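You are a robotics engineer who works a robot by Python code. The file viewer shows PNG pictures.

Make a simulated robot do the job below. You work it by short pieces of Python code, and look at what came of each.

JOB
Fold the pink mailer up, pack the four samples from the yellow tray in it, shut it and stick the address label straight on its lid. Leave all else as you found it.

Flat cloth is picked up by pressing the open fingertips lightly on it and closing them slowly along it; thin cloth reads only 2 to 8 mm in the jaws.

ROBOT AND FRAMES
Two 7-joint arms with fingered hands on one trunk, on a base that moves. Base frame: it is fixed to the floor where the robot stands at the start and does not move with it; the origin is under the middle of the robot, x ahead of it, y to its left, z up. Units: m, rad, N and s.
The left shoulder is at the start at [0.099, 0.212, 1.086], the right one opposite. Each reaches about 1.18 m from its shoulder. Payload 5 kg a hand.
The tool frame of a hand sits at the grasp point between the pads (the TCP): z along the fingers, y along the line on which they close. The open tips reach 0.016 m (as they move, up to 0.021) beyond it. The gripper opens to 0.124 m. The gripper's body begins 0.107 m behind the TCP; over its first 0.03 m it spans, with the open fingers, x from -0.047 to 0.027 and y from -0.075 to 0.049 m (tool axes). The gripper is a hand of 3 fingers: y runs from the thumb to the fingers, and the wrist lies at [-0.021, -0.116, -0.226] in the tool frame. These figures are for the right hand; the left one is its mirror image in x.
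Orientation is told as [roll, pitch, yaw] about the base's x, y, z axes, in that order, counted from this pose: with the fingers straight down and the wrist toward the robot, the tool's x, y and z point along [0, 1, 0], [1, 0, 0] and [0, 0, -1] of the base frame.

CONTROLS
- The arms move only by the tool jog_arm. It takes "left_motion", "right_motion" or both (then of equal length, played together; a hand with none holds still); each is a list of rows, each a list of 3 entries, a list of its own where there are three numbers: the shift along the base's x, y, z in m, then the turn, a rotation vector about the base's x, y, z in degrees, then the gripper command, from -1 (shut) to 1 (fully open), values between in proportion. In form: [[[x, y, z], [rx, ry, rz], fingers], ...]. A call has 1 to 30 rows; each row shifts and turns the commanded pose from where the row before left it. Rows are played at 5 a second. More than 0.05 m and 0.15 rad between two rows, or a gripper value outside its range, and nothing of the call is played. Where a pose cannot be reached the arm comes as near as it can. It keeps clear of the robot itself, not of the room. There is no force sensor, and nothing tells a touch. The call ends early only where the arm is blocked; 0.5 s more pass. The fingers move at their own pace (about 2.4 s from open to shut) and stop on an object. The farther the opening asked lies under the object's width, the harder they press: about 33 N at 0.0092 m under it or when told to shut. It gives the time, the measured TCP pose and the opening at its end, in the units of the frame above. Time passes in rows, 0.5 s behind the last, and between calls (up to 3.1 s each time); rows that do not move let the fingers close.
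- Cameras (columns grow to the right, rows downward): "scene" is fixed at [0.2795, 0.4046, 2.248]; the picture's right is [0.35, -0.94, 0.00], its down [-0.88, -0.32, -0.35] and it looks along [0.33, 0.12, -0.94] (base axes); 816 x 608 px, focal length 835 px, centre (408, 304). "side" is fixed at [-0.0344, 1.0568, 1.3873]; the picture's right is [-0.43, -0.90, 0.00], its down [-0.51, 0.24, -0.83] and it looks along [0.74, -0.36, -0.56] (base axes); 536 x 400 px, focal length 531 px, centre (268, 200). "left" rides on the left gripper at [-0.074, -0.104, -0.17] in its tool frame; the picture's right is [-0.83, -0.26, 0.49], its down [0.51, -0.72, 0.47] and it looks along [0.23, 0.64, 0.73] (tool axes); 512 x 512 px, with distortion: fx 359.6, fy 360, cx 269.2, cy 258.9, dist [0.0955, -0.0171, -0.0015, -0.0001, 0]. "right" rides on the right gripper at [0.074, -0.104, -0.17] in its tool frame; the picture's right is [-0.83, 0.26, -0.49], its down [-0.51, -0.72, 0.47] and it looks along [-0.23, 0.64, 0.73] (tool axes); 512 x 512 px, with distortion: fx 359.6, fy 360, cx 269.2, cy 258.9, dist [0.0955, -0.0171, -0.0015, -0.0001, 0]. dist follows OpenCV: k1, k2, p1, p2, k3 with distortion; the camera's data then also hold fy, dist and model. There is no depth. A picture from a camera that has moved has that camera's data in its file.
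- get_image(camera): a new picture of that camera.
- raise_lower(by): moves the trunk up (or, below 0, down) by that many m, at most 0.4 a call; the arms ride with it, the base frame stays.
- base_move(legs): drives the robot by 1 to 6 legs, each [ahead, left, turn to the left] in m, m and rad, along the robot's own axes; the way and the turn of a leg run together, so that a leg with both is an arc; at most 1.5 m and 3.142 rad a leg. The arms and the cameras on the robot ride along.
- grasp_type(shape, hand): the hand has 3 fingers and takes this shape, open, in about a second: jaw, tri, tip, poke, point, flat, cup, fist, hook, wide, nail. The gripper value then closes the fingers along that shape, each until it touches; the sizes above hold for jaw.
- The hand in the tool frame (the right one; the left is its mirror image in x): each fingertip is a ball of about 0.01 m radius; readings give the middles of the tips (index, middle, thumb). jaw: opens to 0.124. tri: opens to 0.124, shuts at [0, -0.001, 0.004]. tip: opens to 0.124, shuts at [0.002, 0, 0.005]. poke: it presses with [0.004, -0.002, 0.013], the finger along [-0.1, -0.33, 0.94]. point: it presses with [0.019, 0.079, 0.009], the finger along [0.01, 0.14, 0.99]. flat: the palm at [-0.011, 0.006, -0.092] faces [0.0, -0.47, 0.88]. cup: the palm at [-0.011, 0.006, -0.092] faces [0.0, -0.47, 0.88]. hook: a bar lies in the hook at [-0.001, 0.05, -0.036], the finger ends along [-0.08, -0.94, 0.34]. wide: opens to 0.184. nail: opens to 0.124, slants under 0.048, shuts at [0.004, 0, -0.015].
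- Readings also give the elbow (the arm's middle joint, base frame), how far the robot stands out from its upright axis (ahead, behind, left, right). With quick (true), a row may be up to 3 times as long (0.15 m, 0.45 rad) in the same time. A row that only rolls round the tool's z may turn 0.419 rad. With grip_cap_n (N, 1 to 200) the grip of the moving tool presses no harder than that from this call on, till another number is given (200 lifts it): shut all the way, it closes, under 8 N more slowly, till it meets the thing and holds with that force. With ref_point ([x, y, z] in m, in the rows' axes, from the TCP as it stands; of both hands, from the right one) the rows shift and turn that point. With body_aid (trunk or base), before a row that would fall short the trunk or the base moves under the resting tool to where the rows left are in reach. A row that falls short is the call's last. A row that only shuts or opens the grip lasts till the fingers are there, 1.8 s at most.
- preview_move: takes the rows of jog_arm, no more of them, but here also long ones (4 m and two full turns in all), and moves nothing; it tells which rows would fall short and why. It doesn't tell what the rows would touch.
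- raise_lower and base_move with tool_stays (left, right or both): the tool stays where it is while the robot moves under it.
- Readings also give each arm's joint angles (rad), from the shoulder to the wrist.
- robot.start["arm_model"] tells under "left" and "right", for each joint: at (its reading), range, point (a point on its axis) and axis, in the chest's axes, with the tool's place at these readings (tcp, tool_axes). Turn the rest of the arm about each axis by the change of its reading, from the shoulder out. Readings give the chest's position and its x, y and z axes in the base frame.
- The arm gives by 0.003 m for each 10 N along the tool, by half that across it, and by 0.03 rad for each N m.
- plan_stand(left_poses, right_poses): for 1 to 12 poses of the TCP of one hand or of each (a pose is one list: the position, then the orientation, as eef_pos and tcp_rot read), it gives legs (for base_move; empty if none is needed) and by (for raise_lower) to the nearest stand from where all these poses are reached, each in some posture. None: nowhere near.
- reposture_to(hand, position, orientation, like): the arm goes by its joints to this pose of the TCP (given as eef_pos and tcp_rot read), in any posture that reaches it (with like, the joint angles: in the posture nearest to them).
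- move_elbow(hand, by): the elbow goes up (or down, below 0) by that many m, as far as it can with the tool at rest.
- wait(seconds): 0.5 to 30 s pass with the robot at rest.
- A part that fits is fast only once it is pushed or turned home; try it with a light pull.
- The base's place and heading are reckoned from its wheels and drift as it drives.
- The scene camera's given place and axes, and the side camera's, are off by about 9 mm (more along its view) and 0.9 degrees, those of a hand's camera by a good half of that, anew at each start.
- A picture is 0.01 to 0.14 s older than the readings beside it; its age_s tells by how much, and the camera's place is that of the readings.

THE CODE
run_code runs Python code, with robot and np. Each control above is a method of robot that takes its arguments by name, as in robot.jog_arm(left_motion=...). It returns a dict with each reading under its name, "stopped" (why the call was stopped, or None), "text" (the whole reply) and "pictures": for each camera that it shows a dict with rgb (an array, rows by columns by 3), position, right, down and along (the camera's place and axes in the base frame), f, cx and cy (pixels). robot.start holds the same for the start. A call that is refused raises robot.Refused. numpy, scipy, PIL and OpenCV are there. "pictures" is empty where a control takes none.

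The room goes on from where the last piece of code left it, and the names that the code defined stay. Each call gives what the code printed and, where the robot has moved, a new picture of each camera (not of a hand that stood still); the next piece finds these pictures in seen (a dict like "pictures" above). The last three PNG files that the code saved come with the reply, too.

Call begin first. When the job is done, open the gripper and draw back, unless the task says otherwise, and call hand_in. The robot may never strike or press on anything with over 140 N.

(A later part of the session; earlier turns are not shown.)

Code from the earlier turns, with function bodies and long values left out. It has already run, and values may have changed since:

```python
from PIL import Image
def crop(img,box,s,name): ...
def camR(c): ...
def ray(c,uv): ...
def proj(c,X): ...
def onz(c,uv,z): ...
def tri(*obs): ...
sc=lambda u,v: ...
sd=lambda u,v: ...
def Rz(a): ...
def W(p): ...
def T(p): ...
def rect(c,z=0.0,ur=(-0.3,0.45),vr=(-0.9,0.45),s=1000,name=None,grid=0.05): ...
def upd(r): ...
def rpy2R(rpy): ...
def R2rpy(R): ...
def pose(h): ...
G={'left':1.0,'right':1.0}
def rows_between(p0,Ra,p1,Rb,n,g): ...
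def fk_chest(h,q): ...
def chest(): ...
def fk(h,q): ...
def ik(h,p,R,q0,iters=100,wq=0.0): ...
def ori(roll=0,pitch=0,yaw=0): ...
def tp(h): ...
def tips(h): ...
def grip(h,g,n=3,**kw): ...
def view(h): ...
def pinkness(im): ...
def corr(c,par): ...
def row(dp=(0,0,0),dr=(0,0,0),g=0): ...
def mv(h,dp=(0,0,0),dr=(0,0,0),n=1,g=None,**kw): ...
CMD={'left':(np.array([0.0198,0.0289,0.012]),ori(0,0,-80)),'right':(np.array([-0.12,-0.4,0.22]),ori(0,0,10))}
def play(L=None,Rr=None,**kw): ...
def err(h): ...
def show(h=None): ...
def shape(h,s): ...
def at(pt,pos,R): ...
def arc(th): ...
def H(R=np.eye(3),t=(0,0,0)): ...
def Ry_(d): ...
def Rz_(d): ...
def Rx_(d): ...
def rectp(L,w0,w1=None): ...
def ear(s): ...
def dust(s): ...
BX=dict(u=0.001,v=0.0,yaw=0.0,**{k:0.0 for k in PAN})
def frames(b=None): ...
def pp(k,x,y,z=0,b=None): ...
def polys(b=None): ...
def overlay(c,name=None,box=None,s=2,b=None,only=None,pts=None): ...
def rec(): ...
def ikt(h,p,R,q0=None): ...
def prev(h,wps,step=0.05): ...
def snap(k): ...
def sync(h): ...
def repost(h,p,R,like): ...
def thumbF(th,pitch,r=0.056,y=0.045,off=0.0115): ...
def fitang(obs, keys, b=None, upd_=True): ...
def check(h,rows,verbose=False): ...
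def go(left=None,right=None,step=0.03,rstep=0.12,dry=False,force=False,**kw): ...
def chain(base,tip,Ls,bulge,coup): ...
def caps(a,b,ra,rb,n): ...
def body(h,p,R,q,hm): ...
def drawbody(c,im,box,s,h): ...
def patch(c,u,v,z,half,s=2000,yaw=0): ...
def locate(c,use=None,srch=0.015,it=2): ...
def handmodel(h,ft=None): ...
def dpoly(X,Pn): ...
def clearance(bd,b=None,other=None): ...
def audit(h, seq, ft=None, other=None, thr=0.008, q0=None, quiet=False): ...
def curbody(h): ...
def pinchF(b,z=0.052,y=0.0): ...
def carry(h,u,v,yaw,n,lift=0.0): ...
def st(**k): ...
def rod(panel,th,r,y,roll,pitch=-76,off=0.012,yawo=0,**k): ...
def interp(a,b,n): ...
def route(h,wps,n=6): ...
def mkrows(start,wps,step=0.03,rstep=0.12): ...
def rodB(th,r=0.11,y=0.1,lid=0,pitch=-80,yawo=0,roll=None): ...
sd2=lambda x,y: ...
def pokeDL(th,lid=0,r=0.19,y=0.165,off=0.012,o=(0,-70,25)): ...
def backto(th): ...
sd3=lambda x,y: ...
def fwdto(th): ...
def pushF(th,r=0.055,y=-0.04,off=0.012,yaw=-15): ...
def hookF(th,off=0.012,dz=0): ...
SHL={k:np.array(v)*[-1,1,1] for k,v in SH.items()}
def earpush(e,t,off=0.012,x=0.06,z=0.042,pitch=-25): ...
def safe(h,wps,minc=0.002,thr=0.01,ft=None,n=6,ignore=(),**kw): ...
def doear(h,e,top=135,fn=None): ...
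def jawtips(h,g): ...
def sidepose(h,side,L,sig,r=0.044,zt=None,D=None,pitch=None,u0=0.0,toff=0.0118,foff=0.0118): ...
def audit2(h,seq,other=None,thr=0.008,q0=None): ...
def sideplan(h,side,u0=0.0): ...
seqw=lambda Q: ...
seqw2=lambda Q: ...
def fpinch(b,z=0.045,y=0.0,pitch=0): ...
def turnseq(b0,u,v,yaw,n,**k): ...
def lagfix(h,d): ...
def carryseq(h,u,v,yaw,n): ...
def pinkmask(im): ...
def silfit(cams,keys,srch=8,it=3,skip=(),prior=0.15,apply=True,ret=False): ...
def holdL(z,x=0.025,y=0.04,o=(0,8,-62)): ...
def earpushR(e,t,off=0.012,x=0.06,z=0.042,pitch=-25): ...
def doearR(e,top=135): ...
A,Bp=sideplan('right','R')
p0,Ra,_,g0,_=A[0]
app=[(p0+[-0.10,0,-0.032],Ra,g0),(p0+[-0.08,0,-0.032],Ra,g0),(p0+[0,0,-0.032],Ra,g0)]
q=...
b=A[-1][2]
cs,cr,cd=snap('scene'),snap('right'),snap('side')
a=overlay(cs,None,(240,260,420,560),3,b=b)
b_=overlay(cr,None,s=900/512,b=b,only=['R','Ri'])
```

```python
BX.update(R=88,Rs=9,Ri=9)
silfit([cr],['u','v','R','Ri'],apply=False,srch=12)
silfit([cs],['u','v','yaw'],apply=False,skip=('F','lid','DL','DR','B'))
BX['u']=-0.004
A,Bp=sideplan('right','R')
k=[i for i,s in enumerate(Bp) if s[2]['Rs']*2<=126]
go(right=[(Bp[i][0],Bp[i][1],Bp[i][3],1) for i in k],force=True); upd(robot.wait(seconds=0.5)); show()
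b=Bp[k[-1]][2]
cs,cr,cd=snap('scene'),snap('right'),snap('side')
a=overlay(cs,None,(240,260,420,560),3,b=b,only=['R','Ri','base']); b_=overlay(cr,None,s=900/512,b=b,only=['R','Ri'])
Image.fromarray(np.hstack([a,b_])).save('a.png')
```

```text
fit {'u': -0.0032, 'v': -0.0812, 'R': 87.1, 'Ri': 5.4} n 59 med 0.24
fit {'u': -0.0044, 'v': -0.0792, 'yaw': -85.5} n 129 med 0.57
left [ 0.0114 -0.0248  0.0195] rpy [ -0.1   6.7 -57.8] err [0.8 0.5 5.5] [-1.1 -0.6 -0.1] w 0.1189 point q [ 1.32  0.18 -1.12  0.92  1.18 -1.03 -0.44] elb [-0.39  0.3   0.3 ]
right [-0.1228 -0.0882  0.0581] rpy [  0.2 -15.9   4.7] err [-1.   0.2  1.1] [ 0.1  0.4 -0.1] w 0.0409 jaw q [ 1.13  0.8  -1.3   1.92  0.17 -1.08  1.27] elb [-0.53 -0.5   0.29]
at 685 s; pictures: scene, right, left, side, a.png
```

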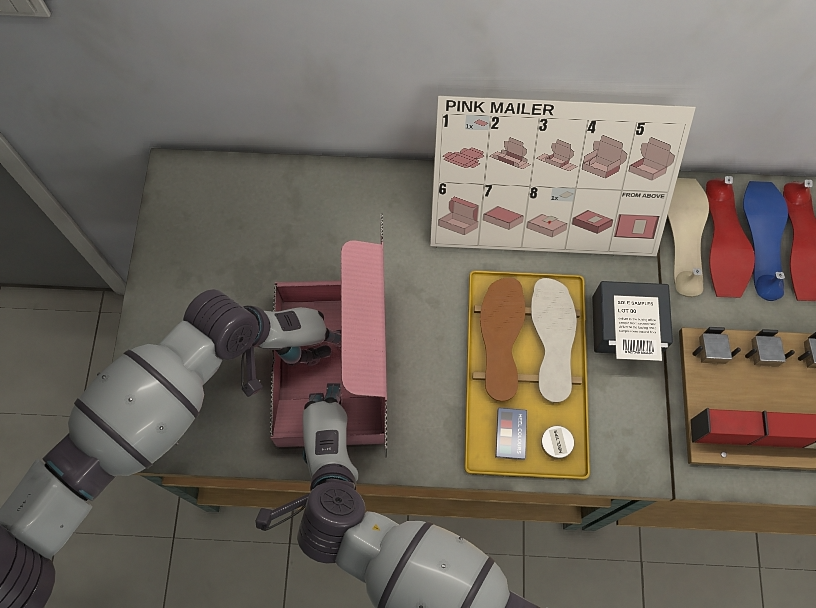

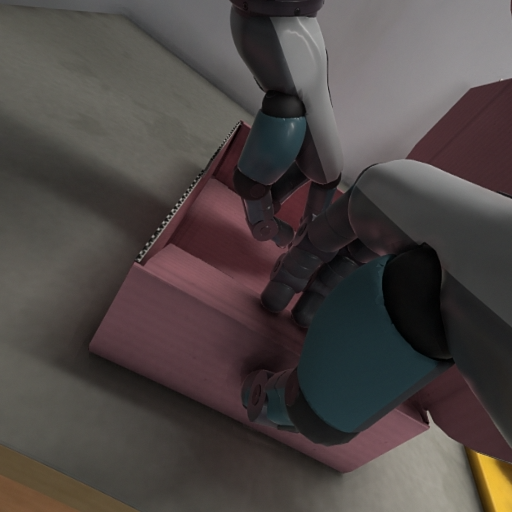

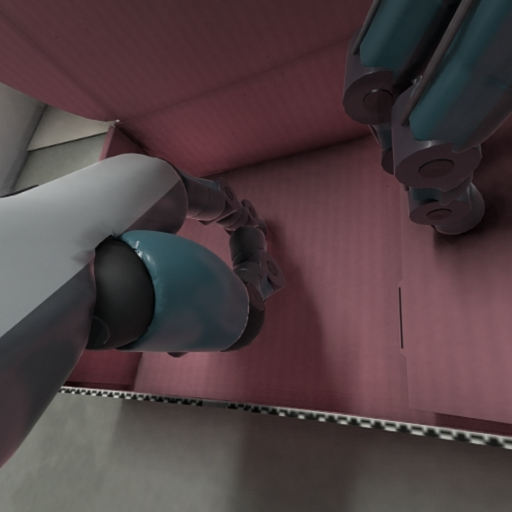

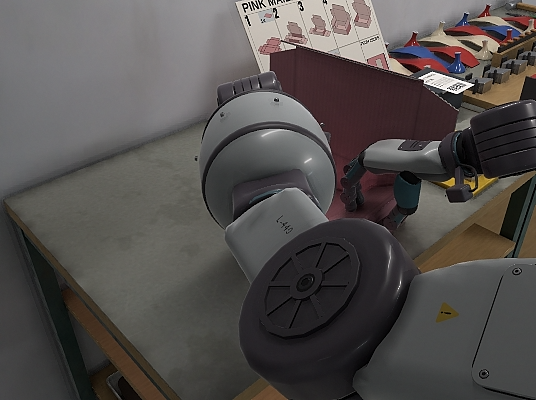

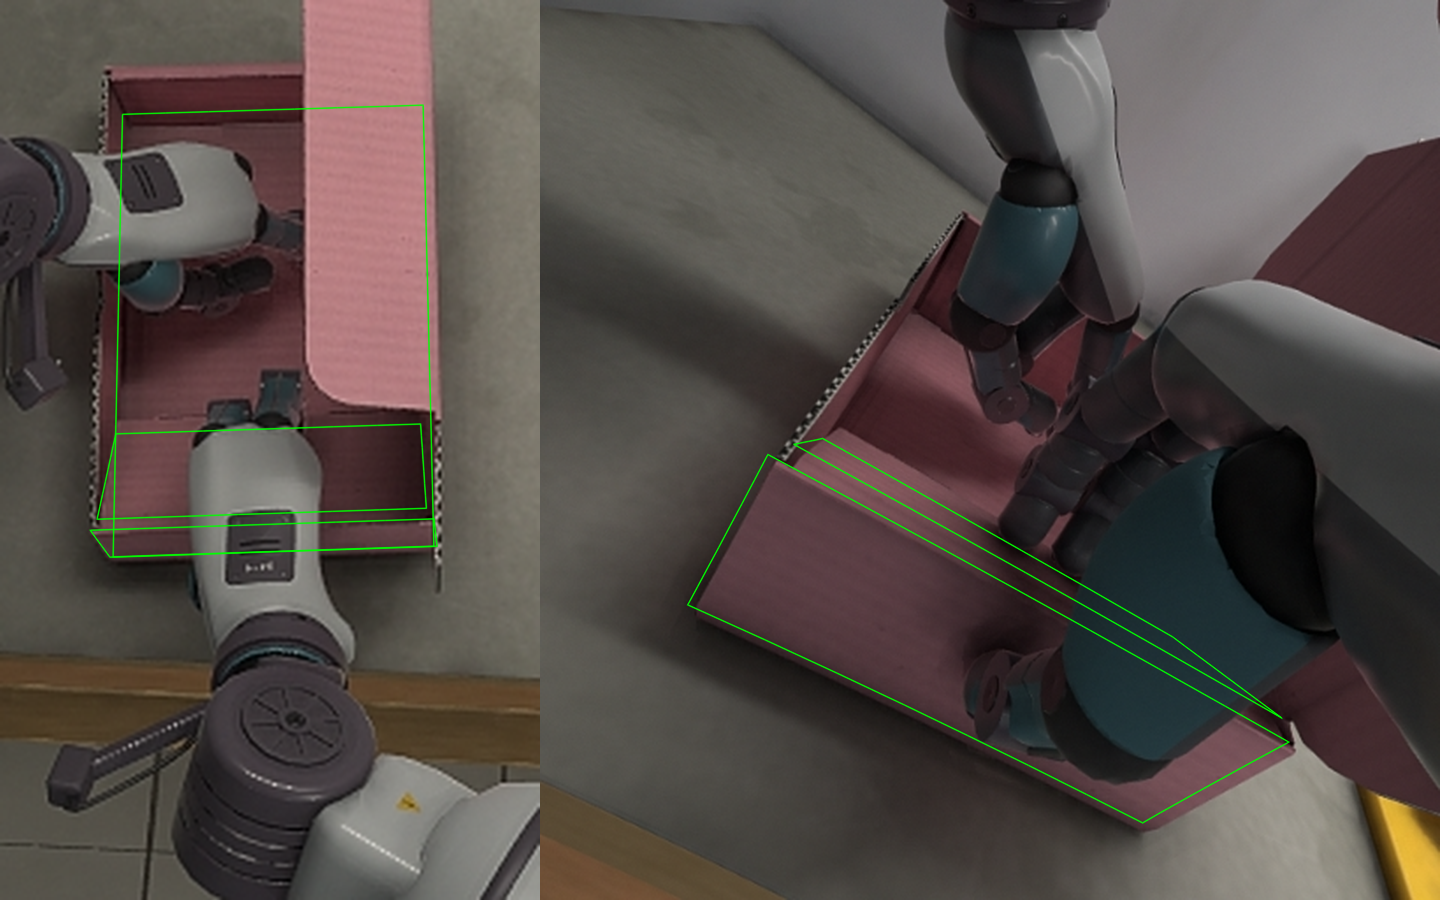

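```python
go(right=[(s[0],s[1],s[3],2) for s in Bp[k[-1]+1:]],force=True); upd(robot.wait(seconds=0.5)); show()
cs,cr,cl=snap('scene'),snap('right'),snap('left')
b=Bp[-1][2]
a=overlay(cs,None,(240,260,420,560),3,b=b,only=['R','Ri','base']); b_=overlay(cr,None,s=900/512,b=b,only=['R','Ri'])
Image.fromarray(np.hstack([a,b_])).save('a.png')
```

```text
left [ 0.0111 -0.0249  0.0196] rpy [ -0.2   6.6 -57.9] err [0.5 0.5 5.6] [-1.3 -0.6 -0.2] w 0.0001 point q [ 1.32  0.17 -1.12  0.92  1.18 -1.03 -0.44] elb [-0.39  0.3   0.3 ]
right [-0.135  -0.089   0.0378] rpy [ 0.1 -3.1  4.6] err [1.  0.6 3.1] [ 0.1 -0.1 -0.2] w 0.0255 jaw q [ 1.2   0.78 -1.33  1.85  0.45 -1.13  1.15] elb [-0.5  -0.49  0.31]
at 690 s; pictures: scene, right, left, side, a.png
```

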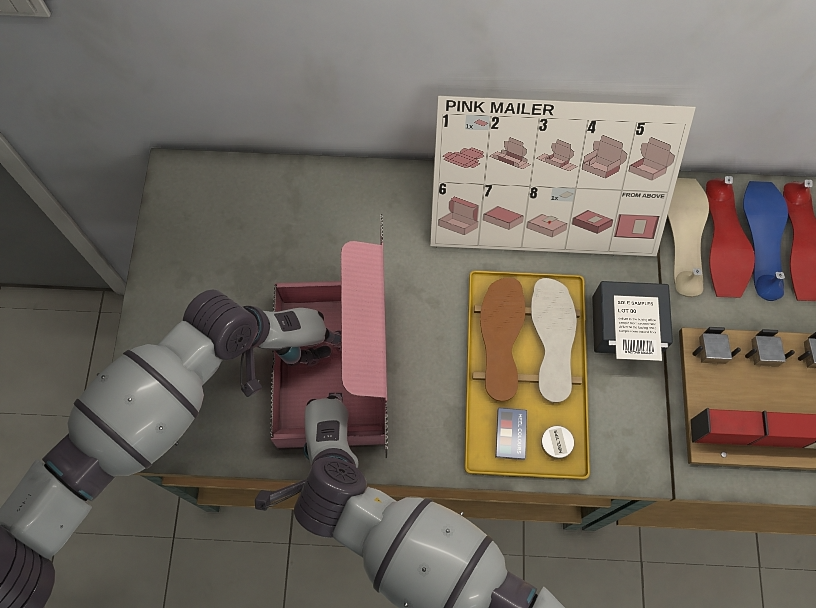

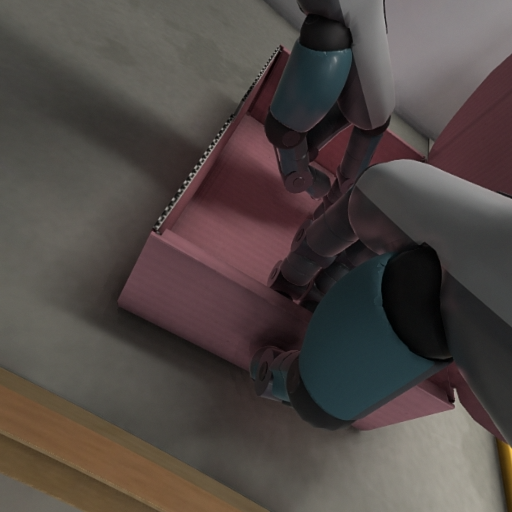

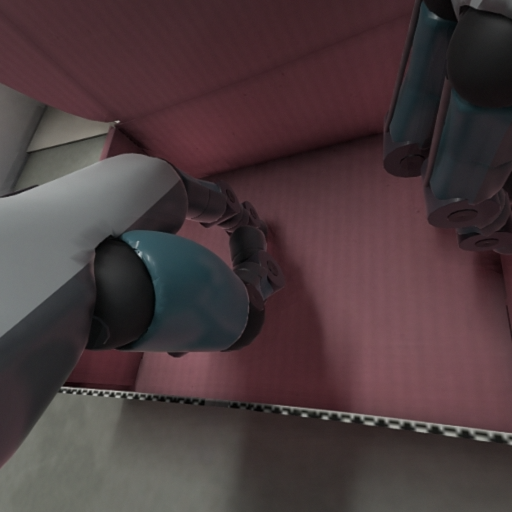

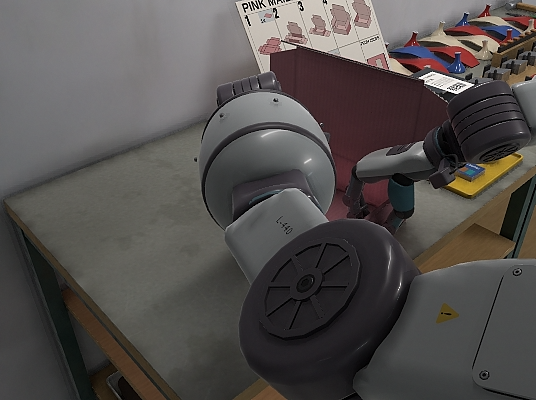

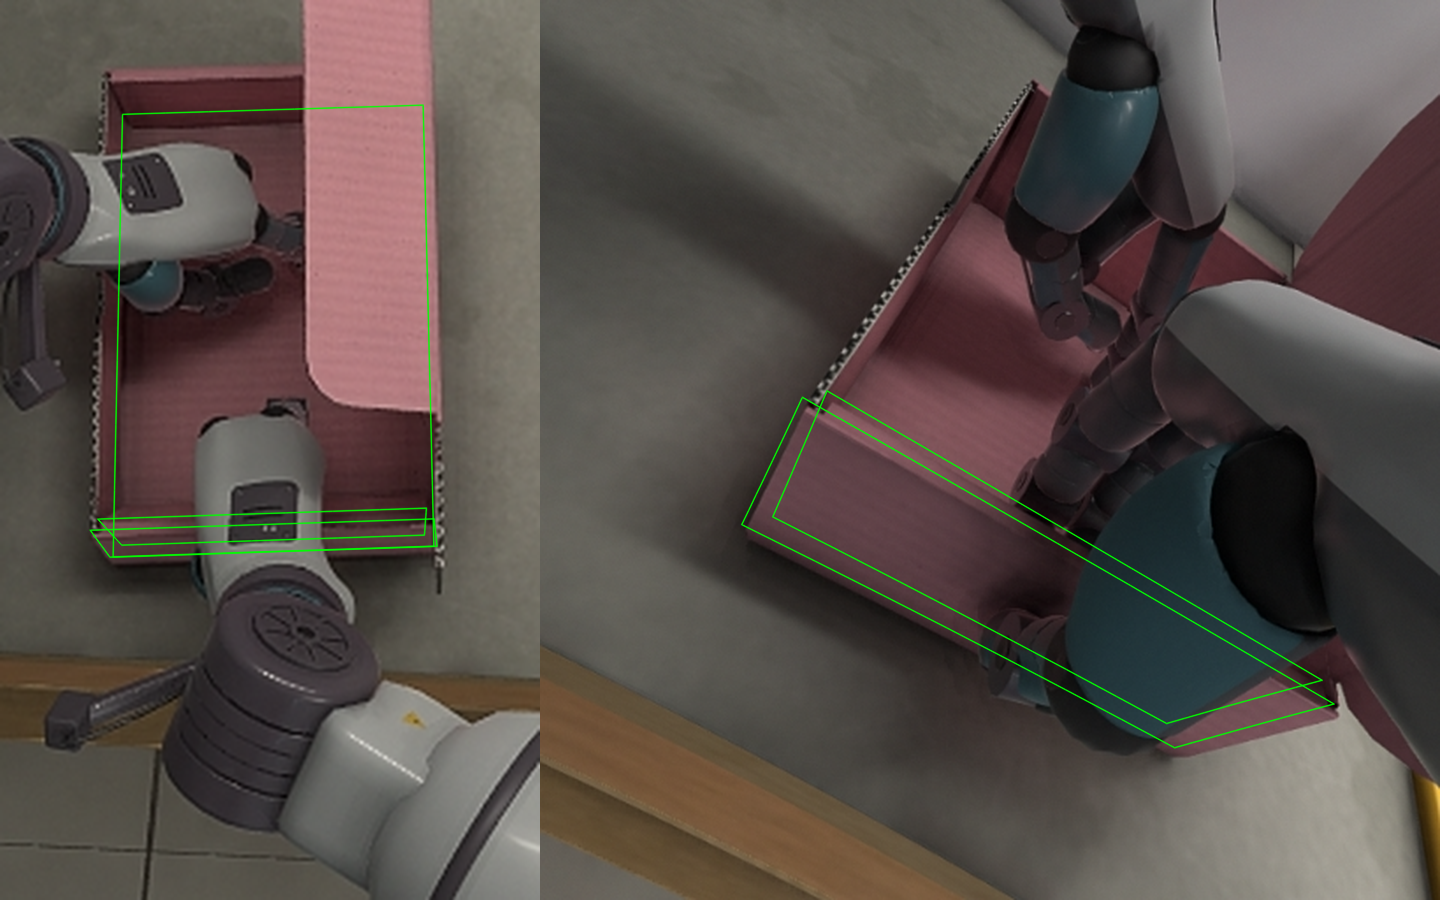

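```python
safe('left',[holdL(0.03)+(1,),holdL(0.085,x=-0.01,y=0.03,o=(0,15,-100))+(1,)],ft=SHL['point'],ignore=('base','table'),thr=0.015)
c0=snap('left')
p,R=CMD['right']
go(right=[(p+[0,0,-0.012],R,G['right'],4)]); show('right')
grip('right',-1,4,grip_cap_n=200); show('right'); c1=snap('left')
Image.fromarray(np.hstack([c0['rgb'],c1['rgb']])).resize((1536,768),Image.LANCZOS).save('a.png')
```

```text
left ikerr 0.001 margin (0.12, 11, 4) q [ 1.61 -0.15 -1.09  0.16  1.42 -1.37 -1.45] indextip-base -5@0; indextip-table -3@0
right [-0.1362 -0.0876  0.0363] rpy [ 0.2 -3.5  4.6] err [-0.3  2.  13.6] [ 0.3 -0.5 -0.2] w 0.0226 jaw q [ 1.19  0.77 -1.32  1.85  0.44 -1.13  1.15] elb [-0.5  -0.49  0.31]
right [-0.1343 -0.0884  0.0361] rpy [ 0.2 -3.8  4.6] err [ 1.7  1.1 13.4] [ 0.2 -0.8 -0.2] w 0.0226 jaw q [ 1.19  0.77 -1.32  1.85  0.44 -1.13  1.15] elb [-0.5  -0.48  0.3 ]
at 695 s; pictures: scene, right, left, side, a.png
```

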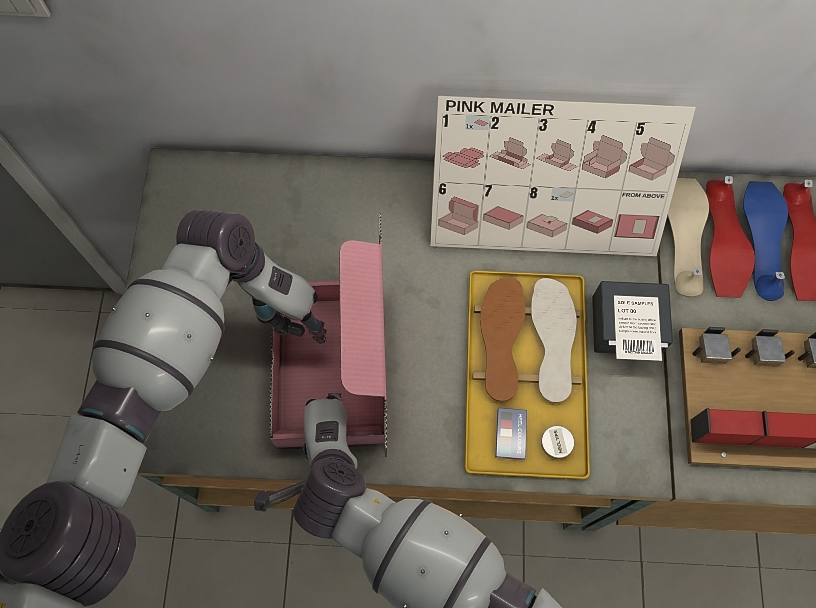

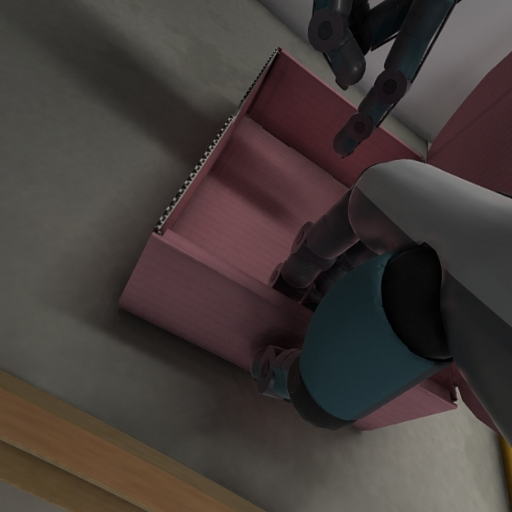

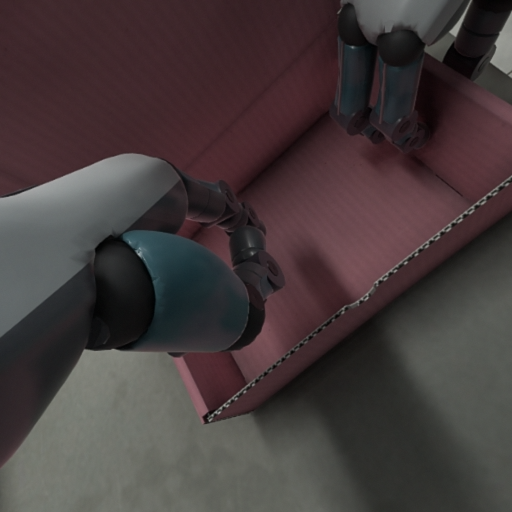

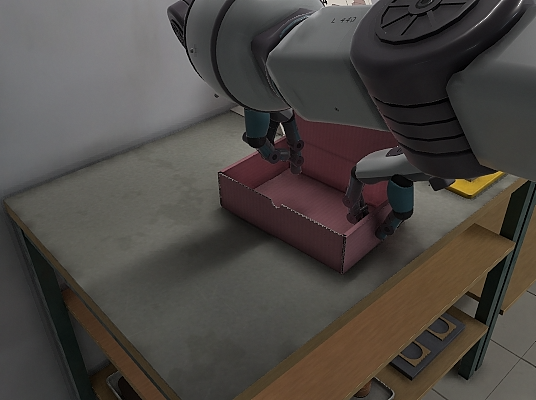

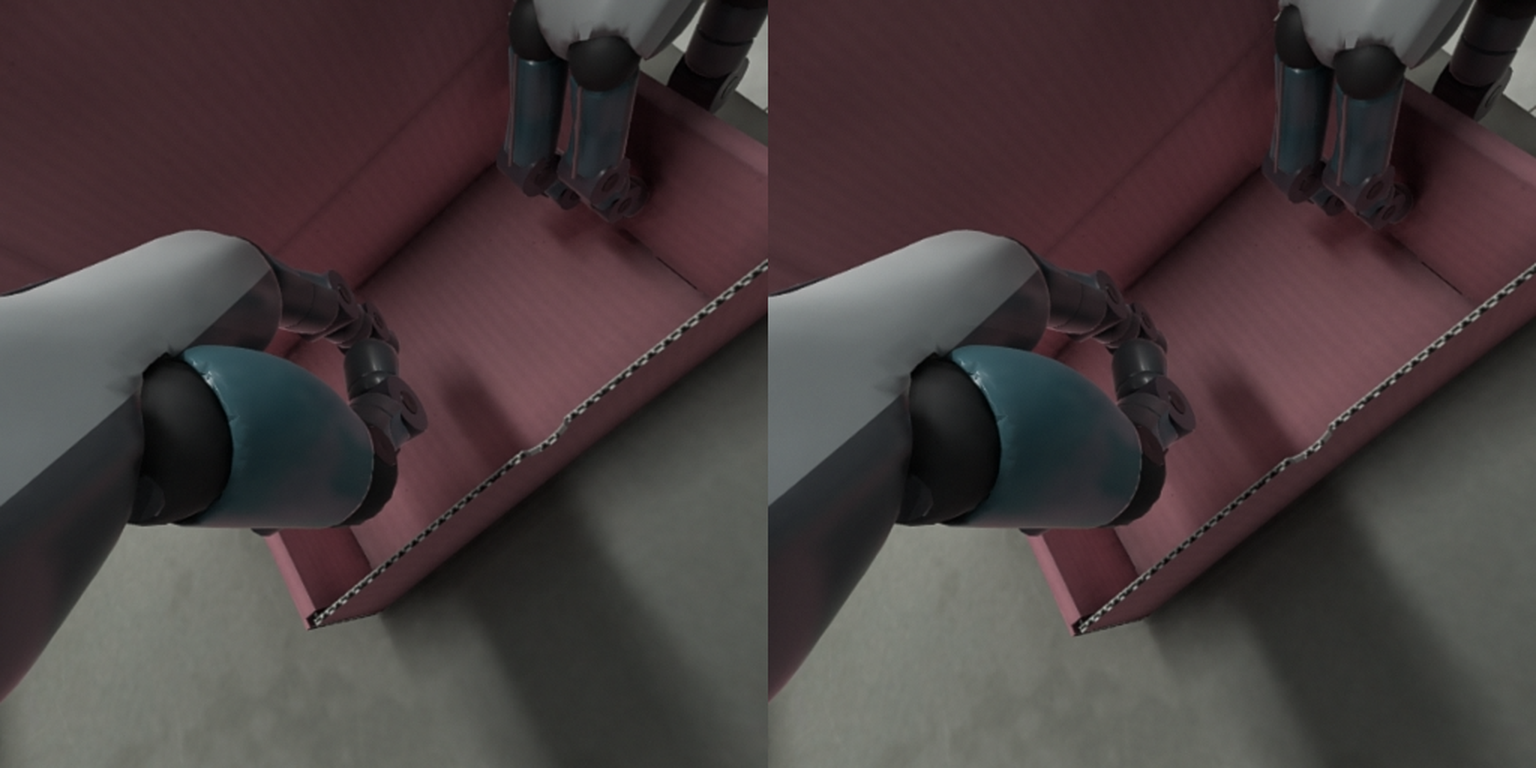

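```python
p,R=CMD['right']
go(right=[(p+[0,0,0.012],R,-1,3)]); show('right')
grip('right',-0.52,3); show('right')
go(right=[(p+[0.002,0,0.0],R,-0.52,4)]); show('right')
grip('right',-1,4); show('right'); c1=snap('left')
crop(c1['rgb'],(312,0,512,220),4,'a.png')
```

```text
right [-0.135  -0.0886  0.0371] rpy [ 0.1 -3.1  4.6] err [1.  1.  2.4] [ 0.1 -0.1 -0.2] w 0.0221 jaw q [ 1.21  0.78 -1.34  1.86  0.45 -1.13  1.16] elb [-0.5  -0.49  0.31]
right [-0.137  -0.089   0.0348] rpy [ 0.1 -2.9  4.5] err [-1.   0.6  0.1] [ 0.1  0.1 -0.3] w 0.0308 jaw q [ 1.21  0.78 -1.34  1.86  0.45 -1.14  1.16] elb [-0.5  -0.49  0.31]
right [-0.1359 -0.0881  0.0237] rpy [ 0.1 -2.9  4.5] err [-1.9  1.5  1. ] [ 0.1  0.1 -0.3] w 0.0282 jaw q [ 1.19  0.77 -1.34  1.84  0.44 -1.12  1.16] elb [-0.5  -0.49  0.31]
right [-0.1368 -0.0882  0.0226] rpy [ 0.1 -3.   4.6] err [-2.9  1.4 -0.1] [ 0.1  0.  -0.2] w 0.0121 jaw q [ 1.19  0.77 -1.34  1.84  0.44 -1.12  1.16] elb [-0.5  -0.49  0.31]
at 701 s; pictures: scene, right, side, a.png
```

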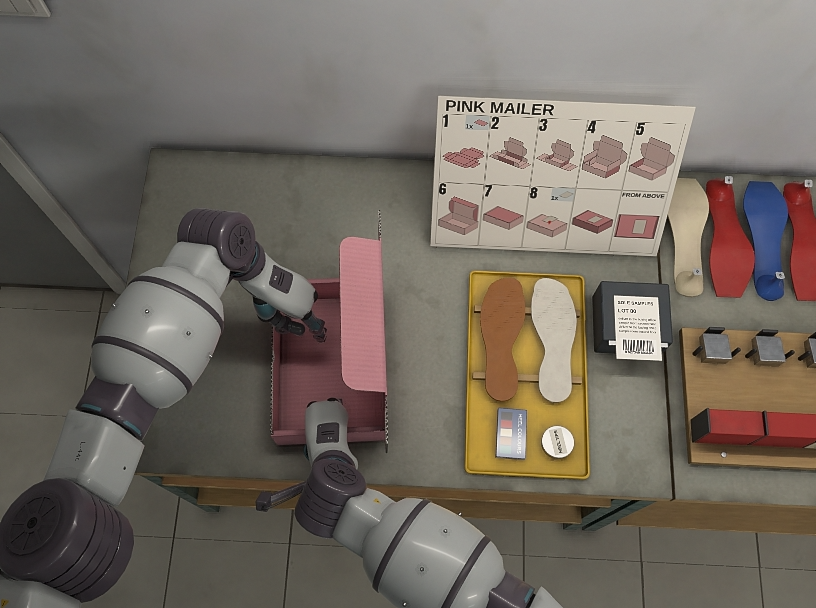

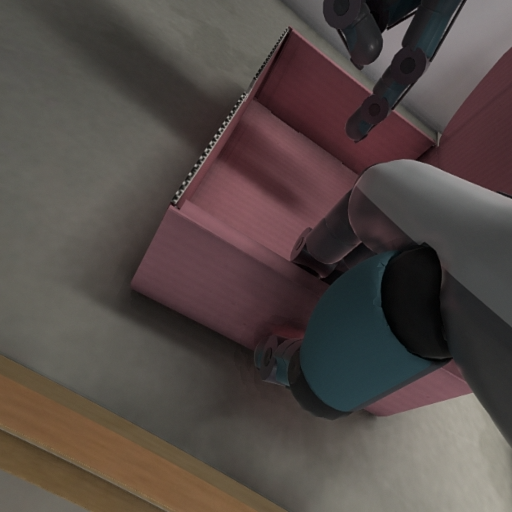

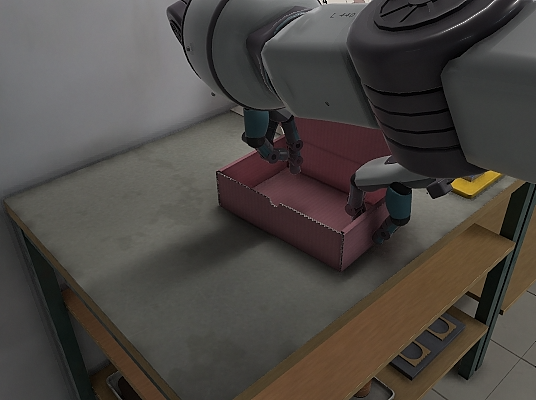

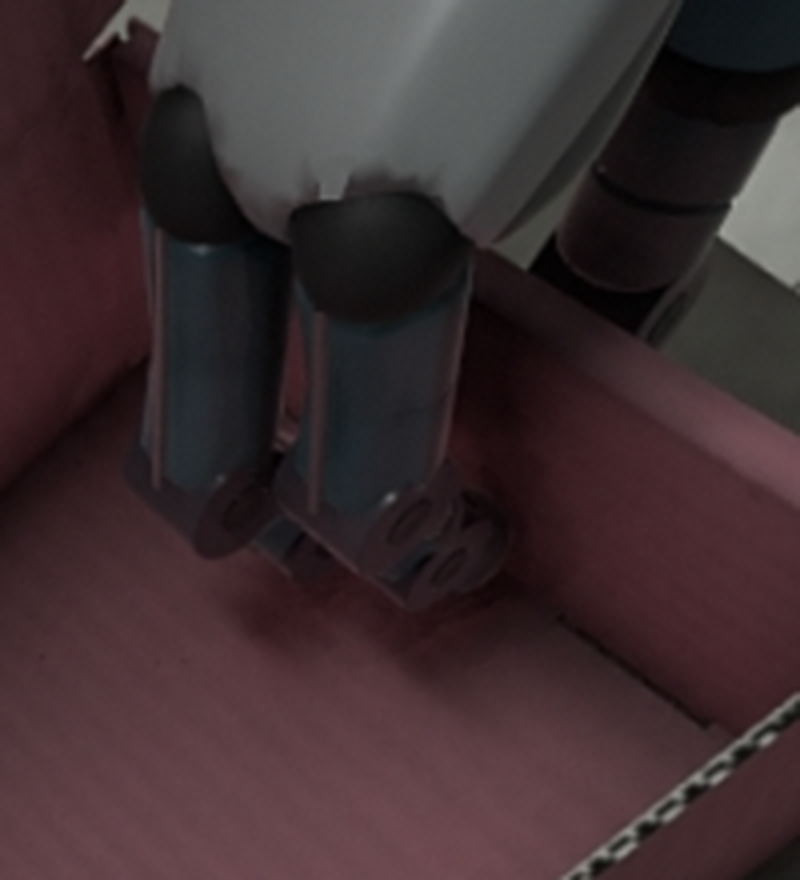

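```python
mv('right',(0,0,-0.004),n=2); show('right'); c1=snap('left')
mv('right',(0,0,0.004),n=2)
grip('right',0.3,4); show('right'); c2=snap('left')
Image.fromarray(np.hstack([overlay(c1,None,(312,0,512,220),4,only=[]),overlay(c2,None,(312,0,512,220),4,only=[])])).save('a.png')
```

```text
right [-0.1359 -0.0891  0.0222] rpy [ 0.1 -3.   4.6] err [-2.   0.5  3.5] [ 0.1  0.  -0.2] w 0.0121 jaw q [ 1.19  0.77 -1.34  1.84  0.44 -1.12  1.16] elb [-0.5  -0.49  0.3 ]
right [-0.1362 -0.0901  0.023 ] rpy [ 0.1 -2.9  4.6] err [-2.3 -0.5  0.3] [ 0.1  0.1 -0.2] w 0.0793 jaw q [ 1.19  0.77 -1.34  1.84  0.44 -1.12  1.16] elb [-0.5  -0.49  0.3 ]
at 705 s; pictures: scene, right, side, a.png
```

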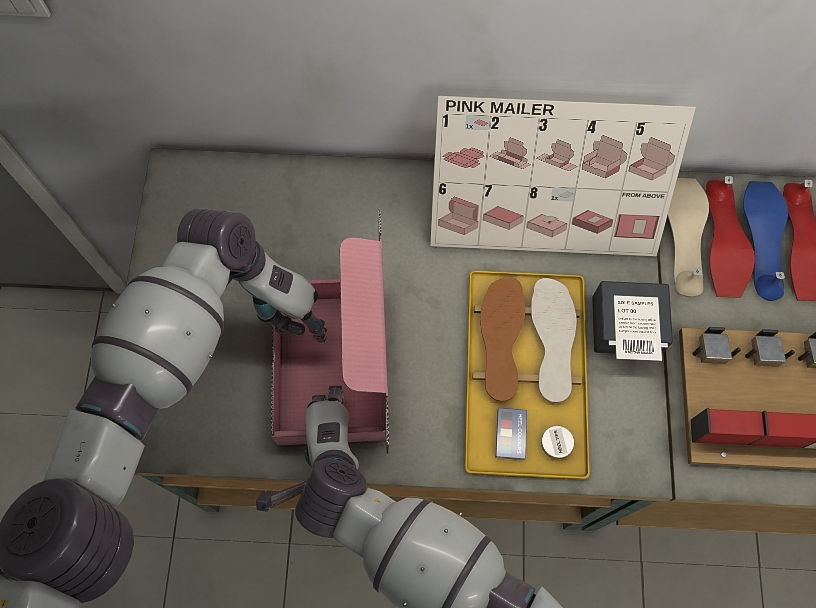

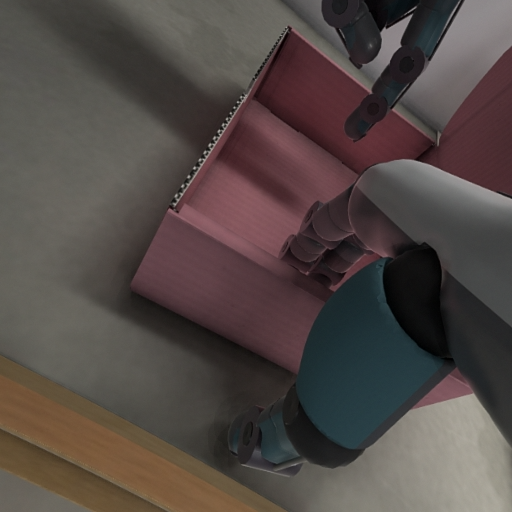

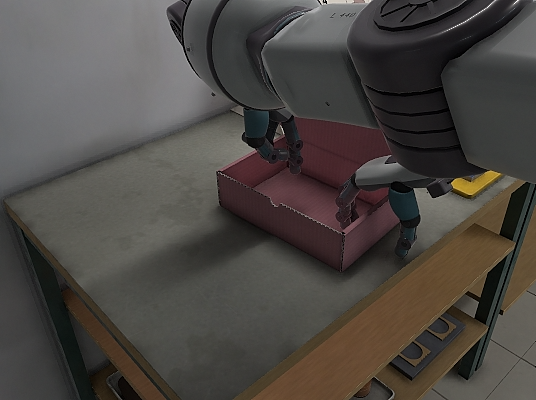

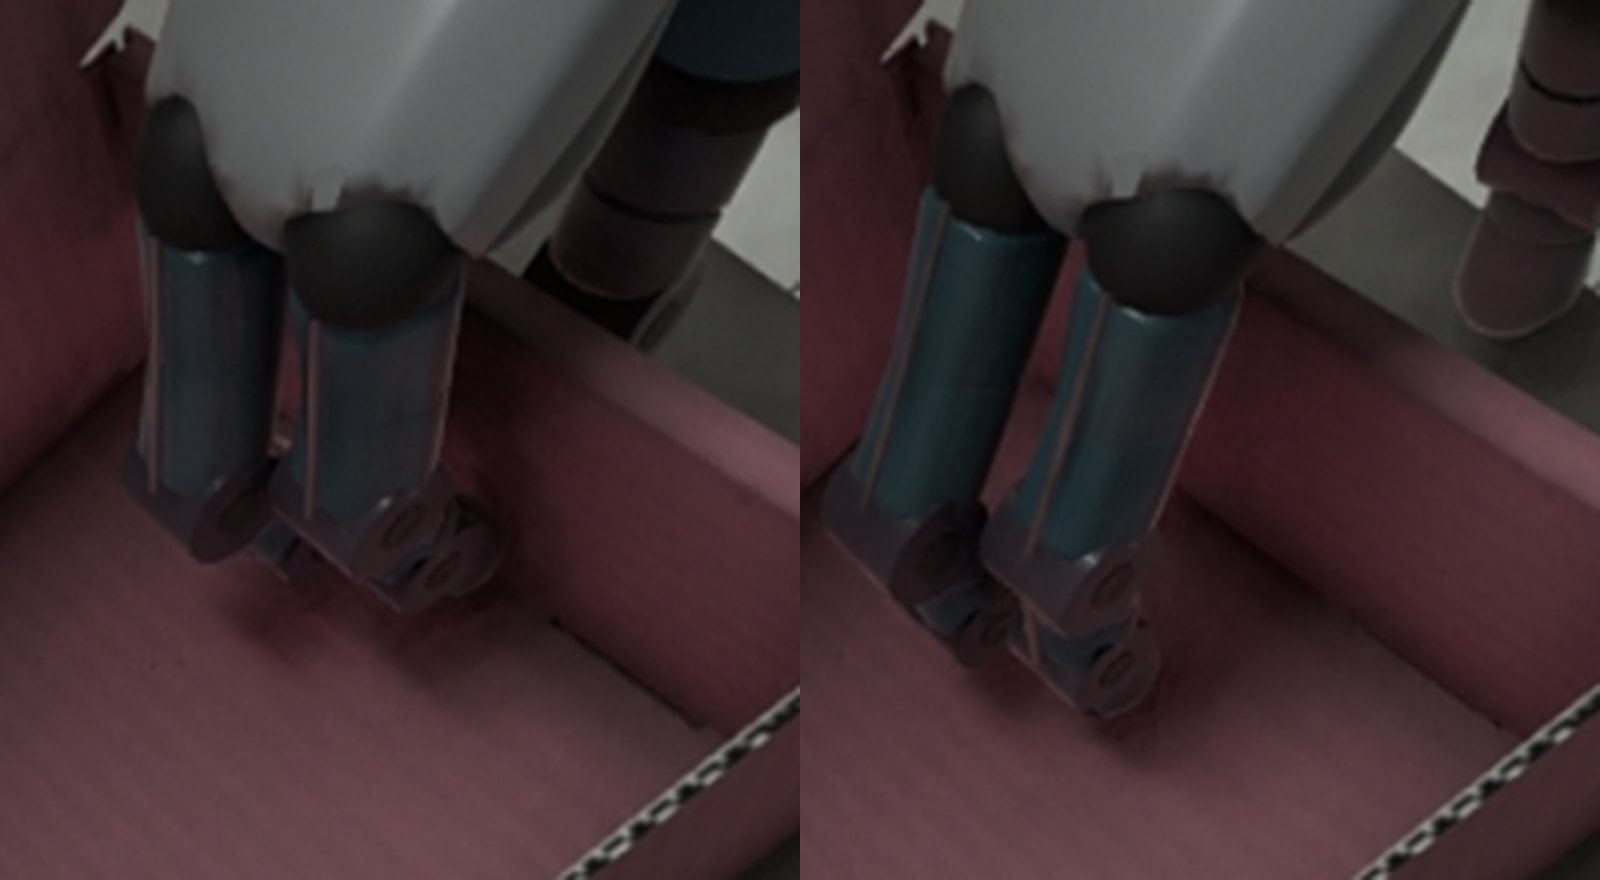

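```python
BX.update(R=90,Rs=90,Ri=90,u=0.0,v=-0.079,yaw=-84.8)
p,R=CMD['left']
safe('left',[(p+[-0.03,0.05,0.06],R,1),(np.array([-0.1,0.28,0.2]),ori(0,0,-50),1),(np.array([-0.2,0.40,0.2]),ori(0,-10,-25),1)],ft=SHL['point'],thr=0.02)
cs,cd,cr=snap('scene'),snap('side'),snap('right')
silfit([cs,cd,cr],['u','v','yaw','lid','tuck'])
a=overlay(cs,None,(240,200,420,500),3); b_=overlay(cd,None,(180,20,480,320),3)
Image.fromarray(np.hstack([a,b_])).save('a.png')
ft=jawtips('right',-0.85)
audit('right',carryseq('right',-0.08,0.03,0,20),ft=ft,thr=0.02,other=curbody('left'))
```

```text
left ikerr 0.000 margin (0.38, 0, 4) q [ 1.06  1.36 -0.96  2.01  1.18 -0.69  0.26] 
fit {'u': -0.0028, 'v': -0.0782, 'yaw': -84.3, 'lid': -0.5, 'tuck': 68.8} n 602 med 0.95
right ikerr 0.000 margin (0.68, 1, 4) q [ 1.41  0.65 -1.44  1.22  1.97 -1.   -1.24] thumbtip-R -0@3; middletip-Ri 1@11; indextip-Ri 1@11; middletip-BR 2@2; indextip-FR 2@11; thumbtip-FR 6@8; thumbtip-Ri 6@3; middletip-base 6@8; indextip-base 6@8; middletip-R 7@10; thumbtip-BR 7@5; indextip-R 7@11; indextip-BR 8@15; middletip-table 9@8; indextip-table 9@8; thumbtip-table 9@8; thumbtip-base 10@8; index-Ri 11@10; index-FR 11@11; middletip-FR 12@16; index-BR 16@15; index-R 17@10; index-Rs 18@11; thumb-R 18@0; middle-Ri 20@11
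at 710 s; pictures: scene, left, side, a.png
```

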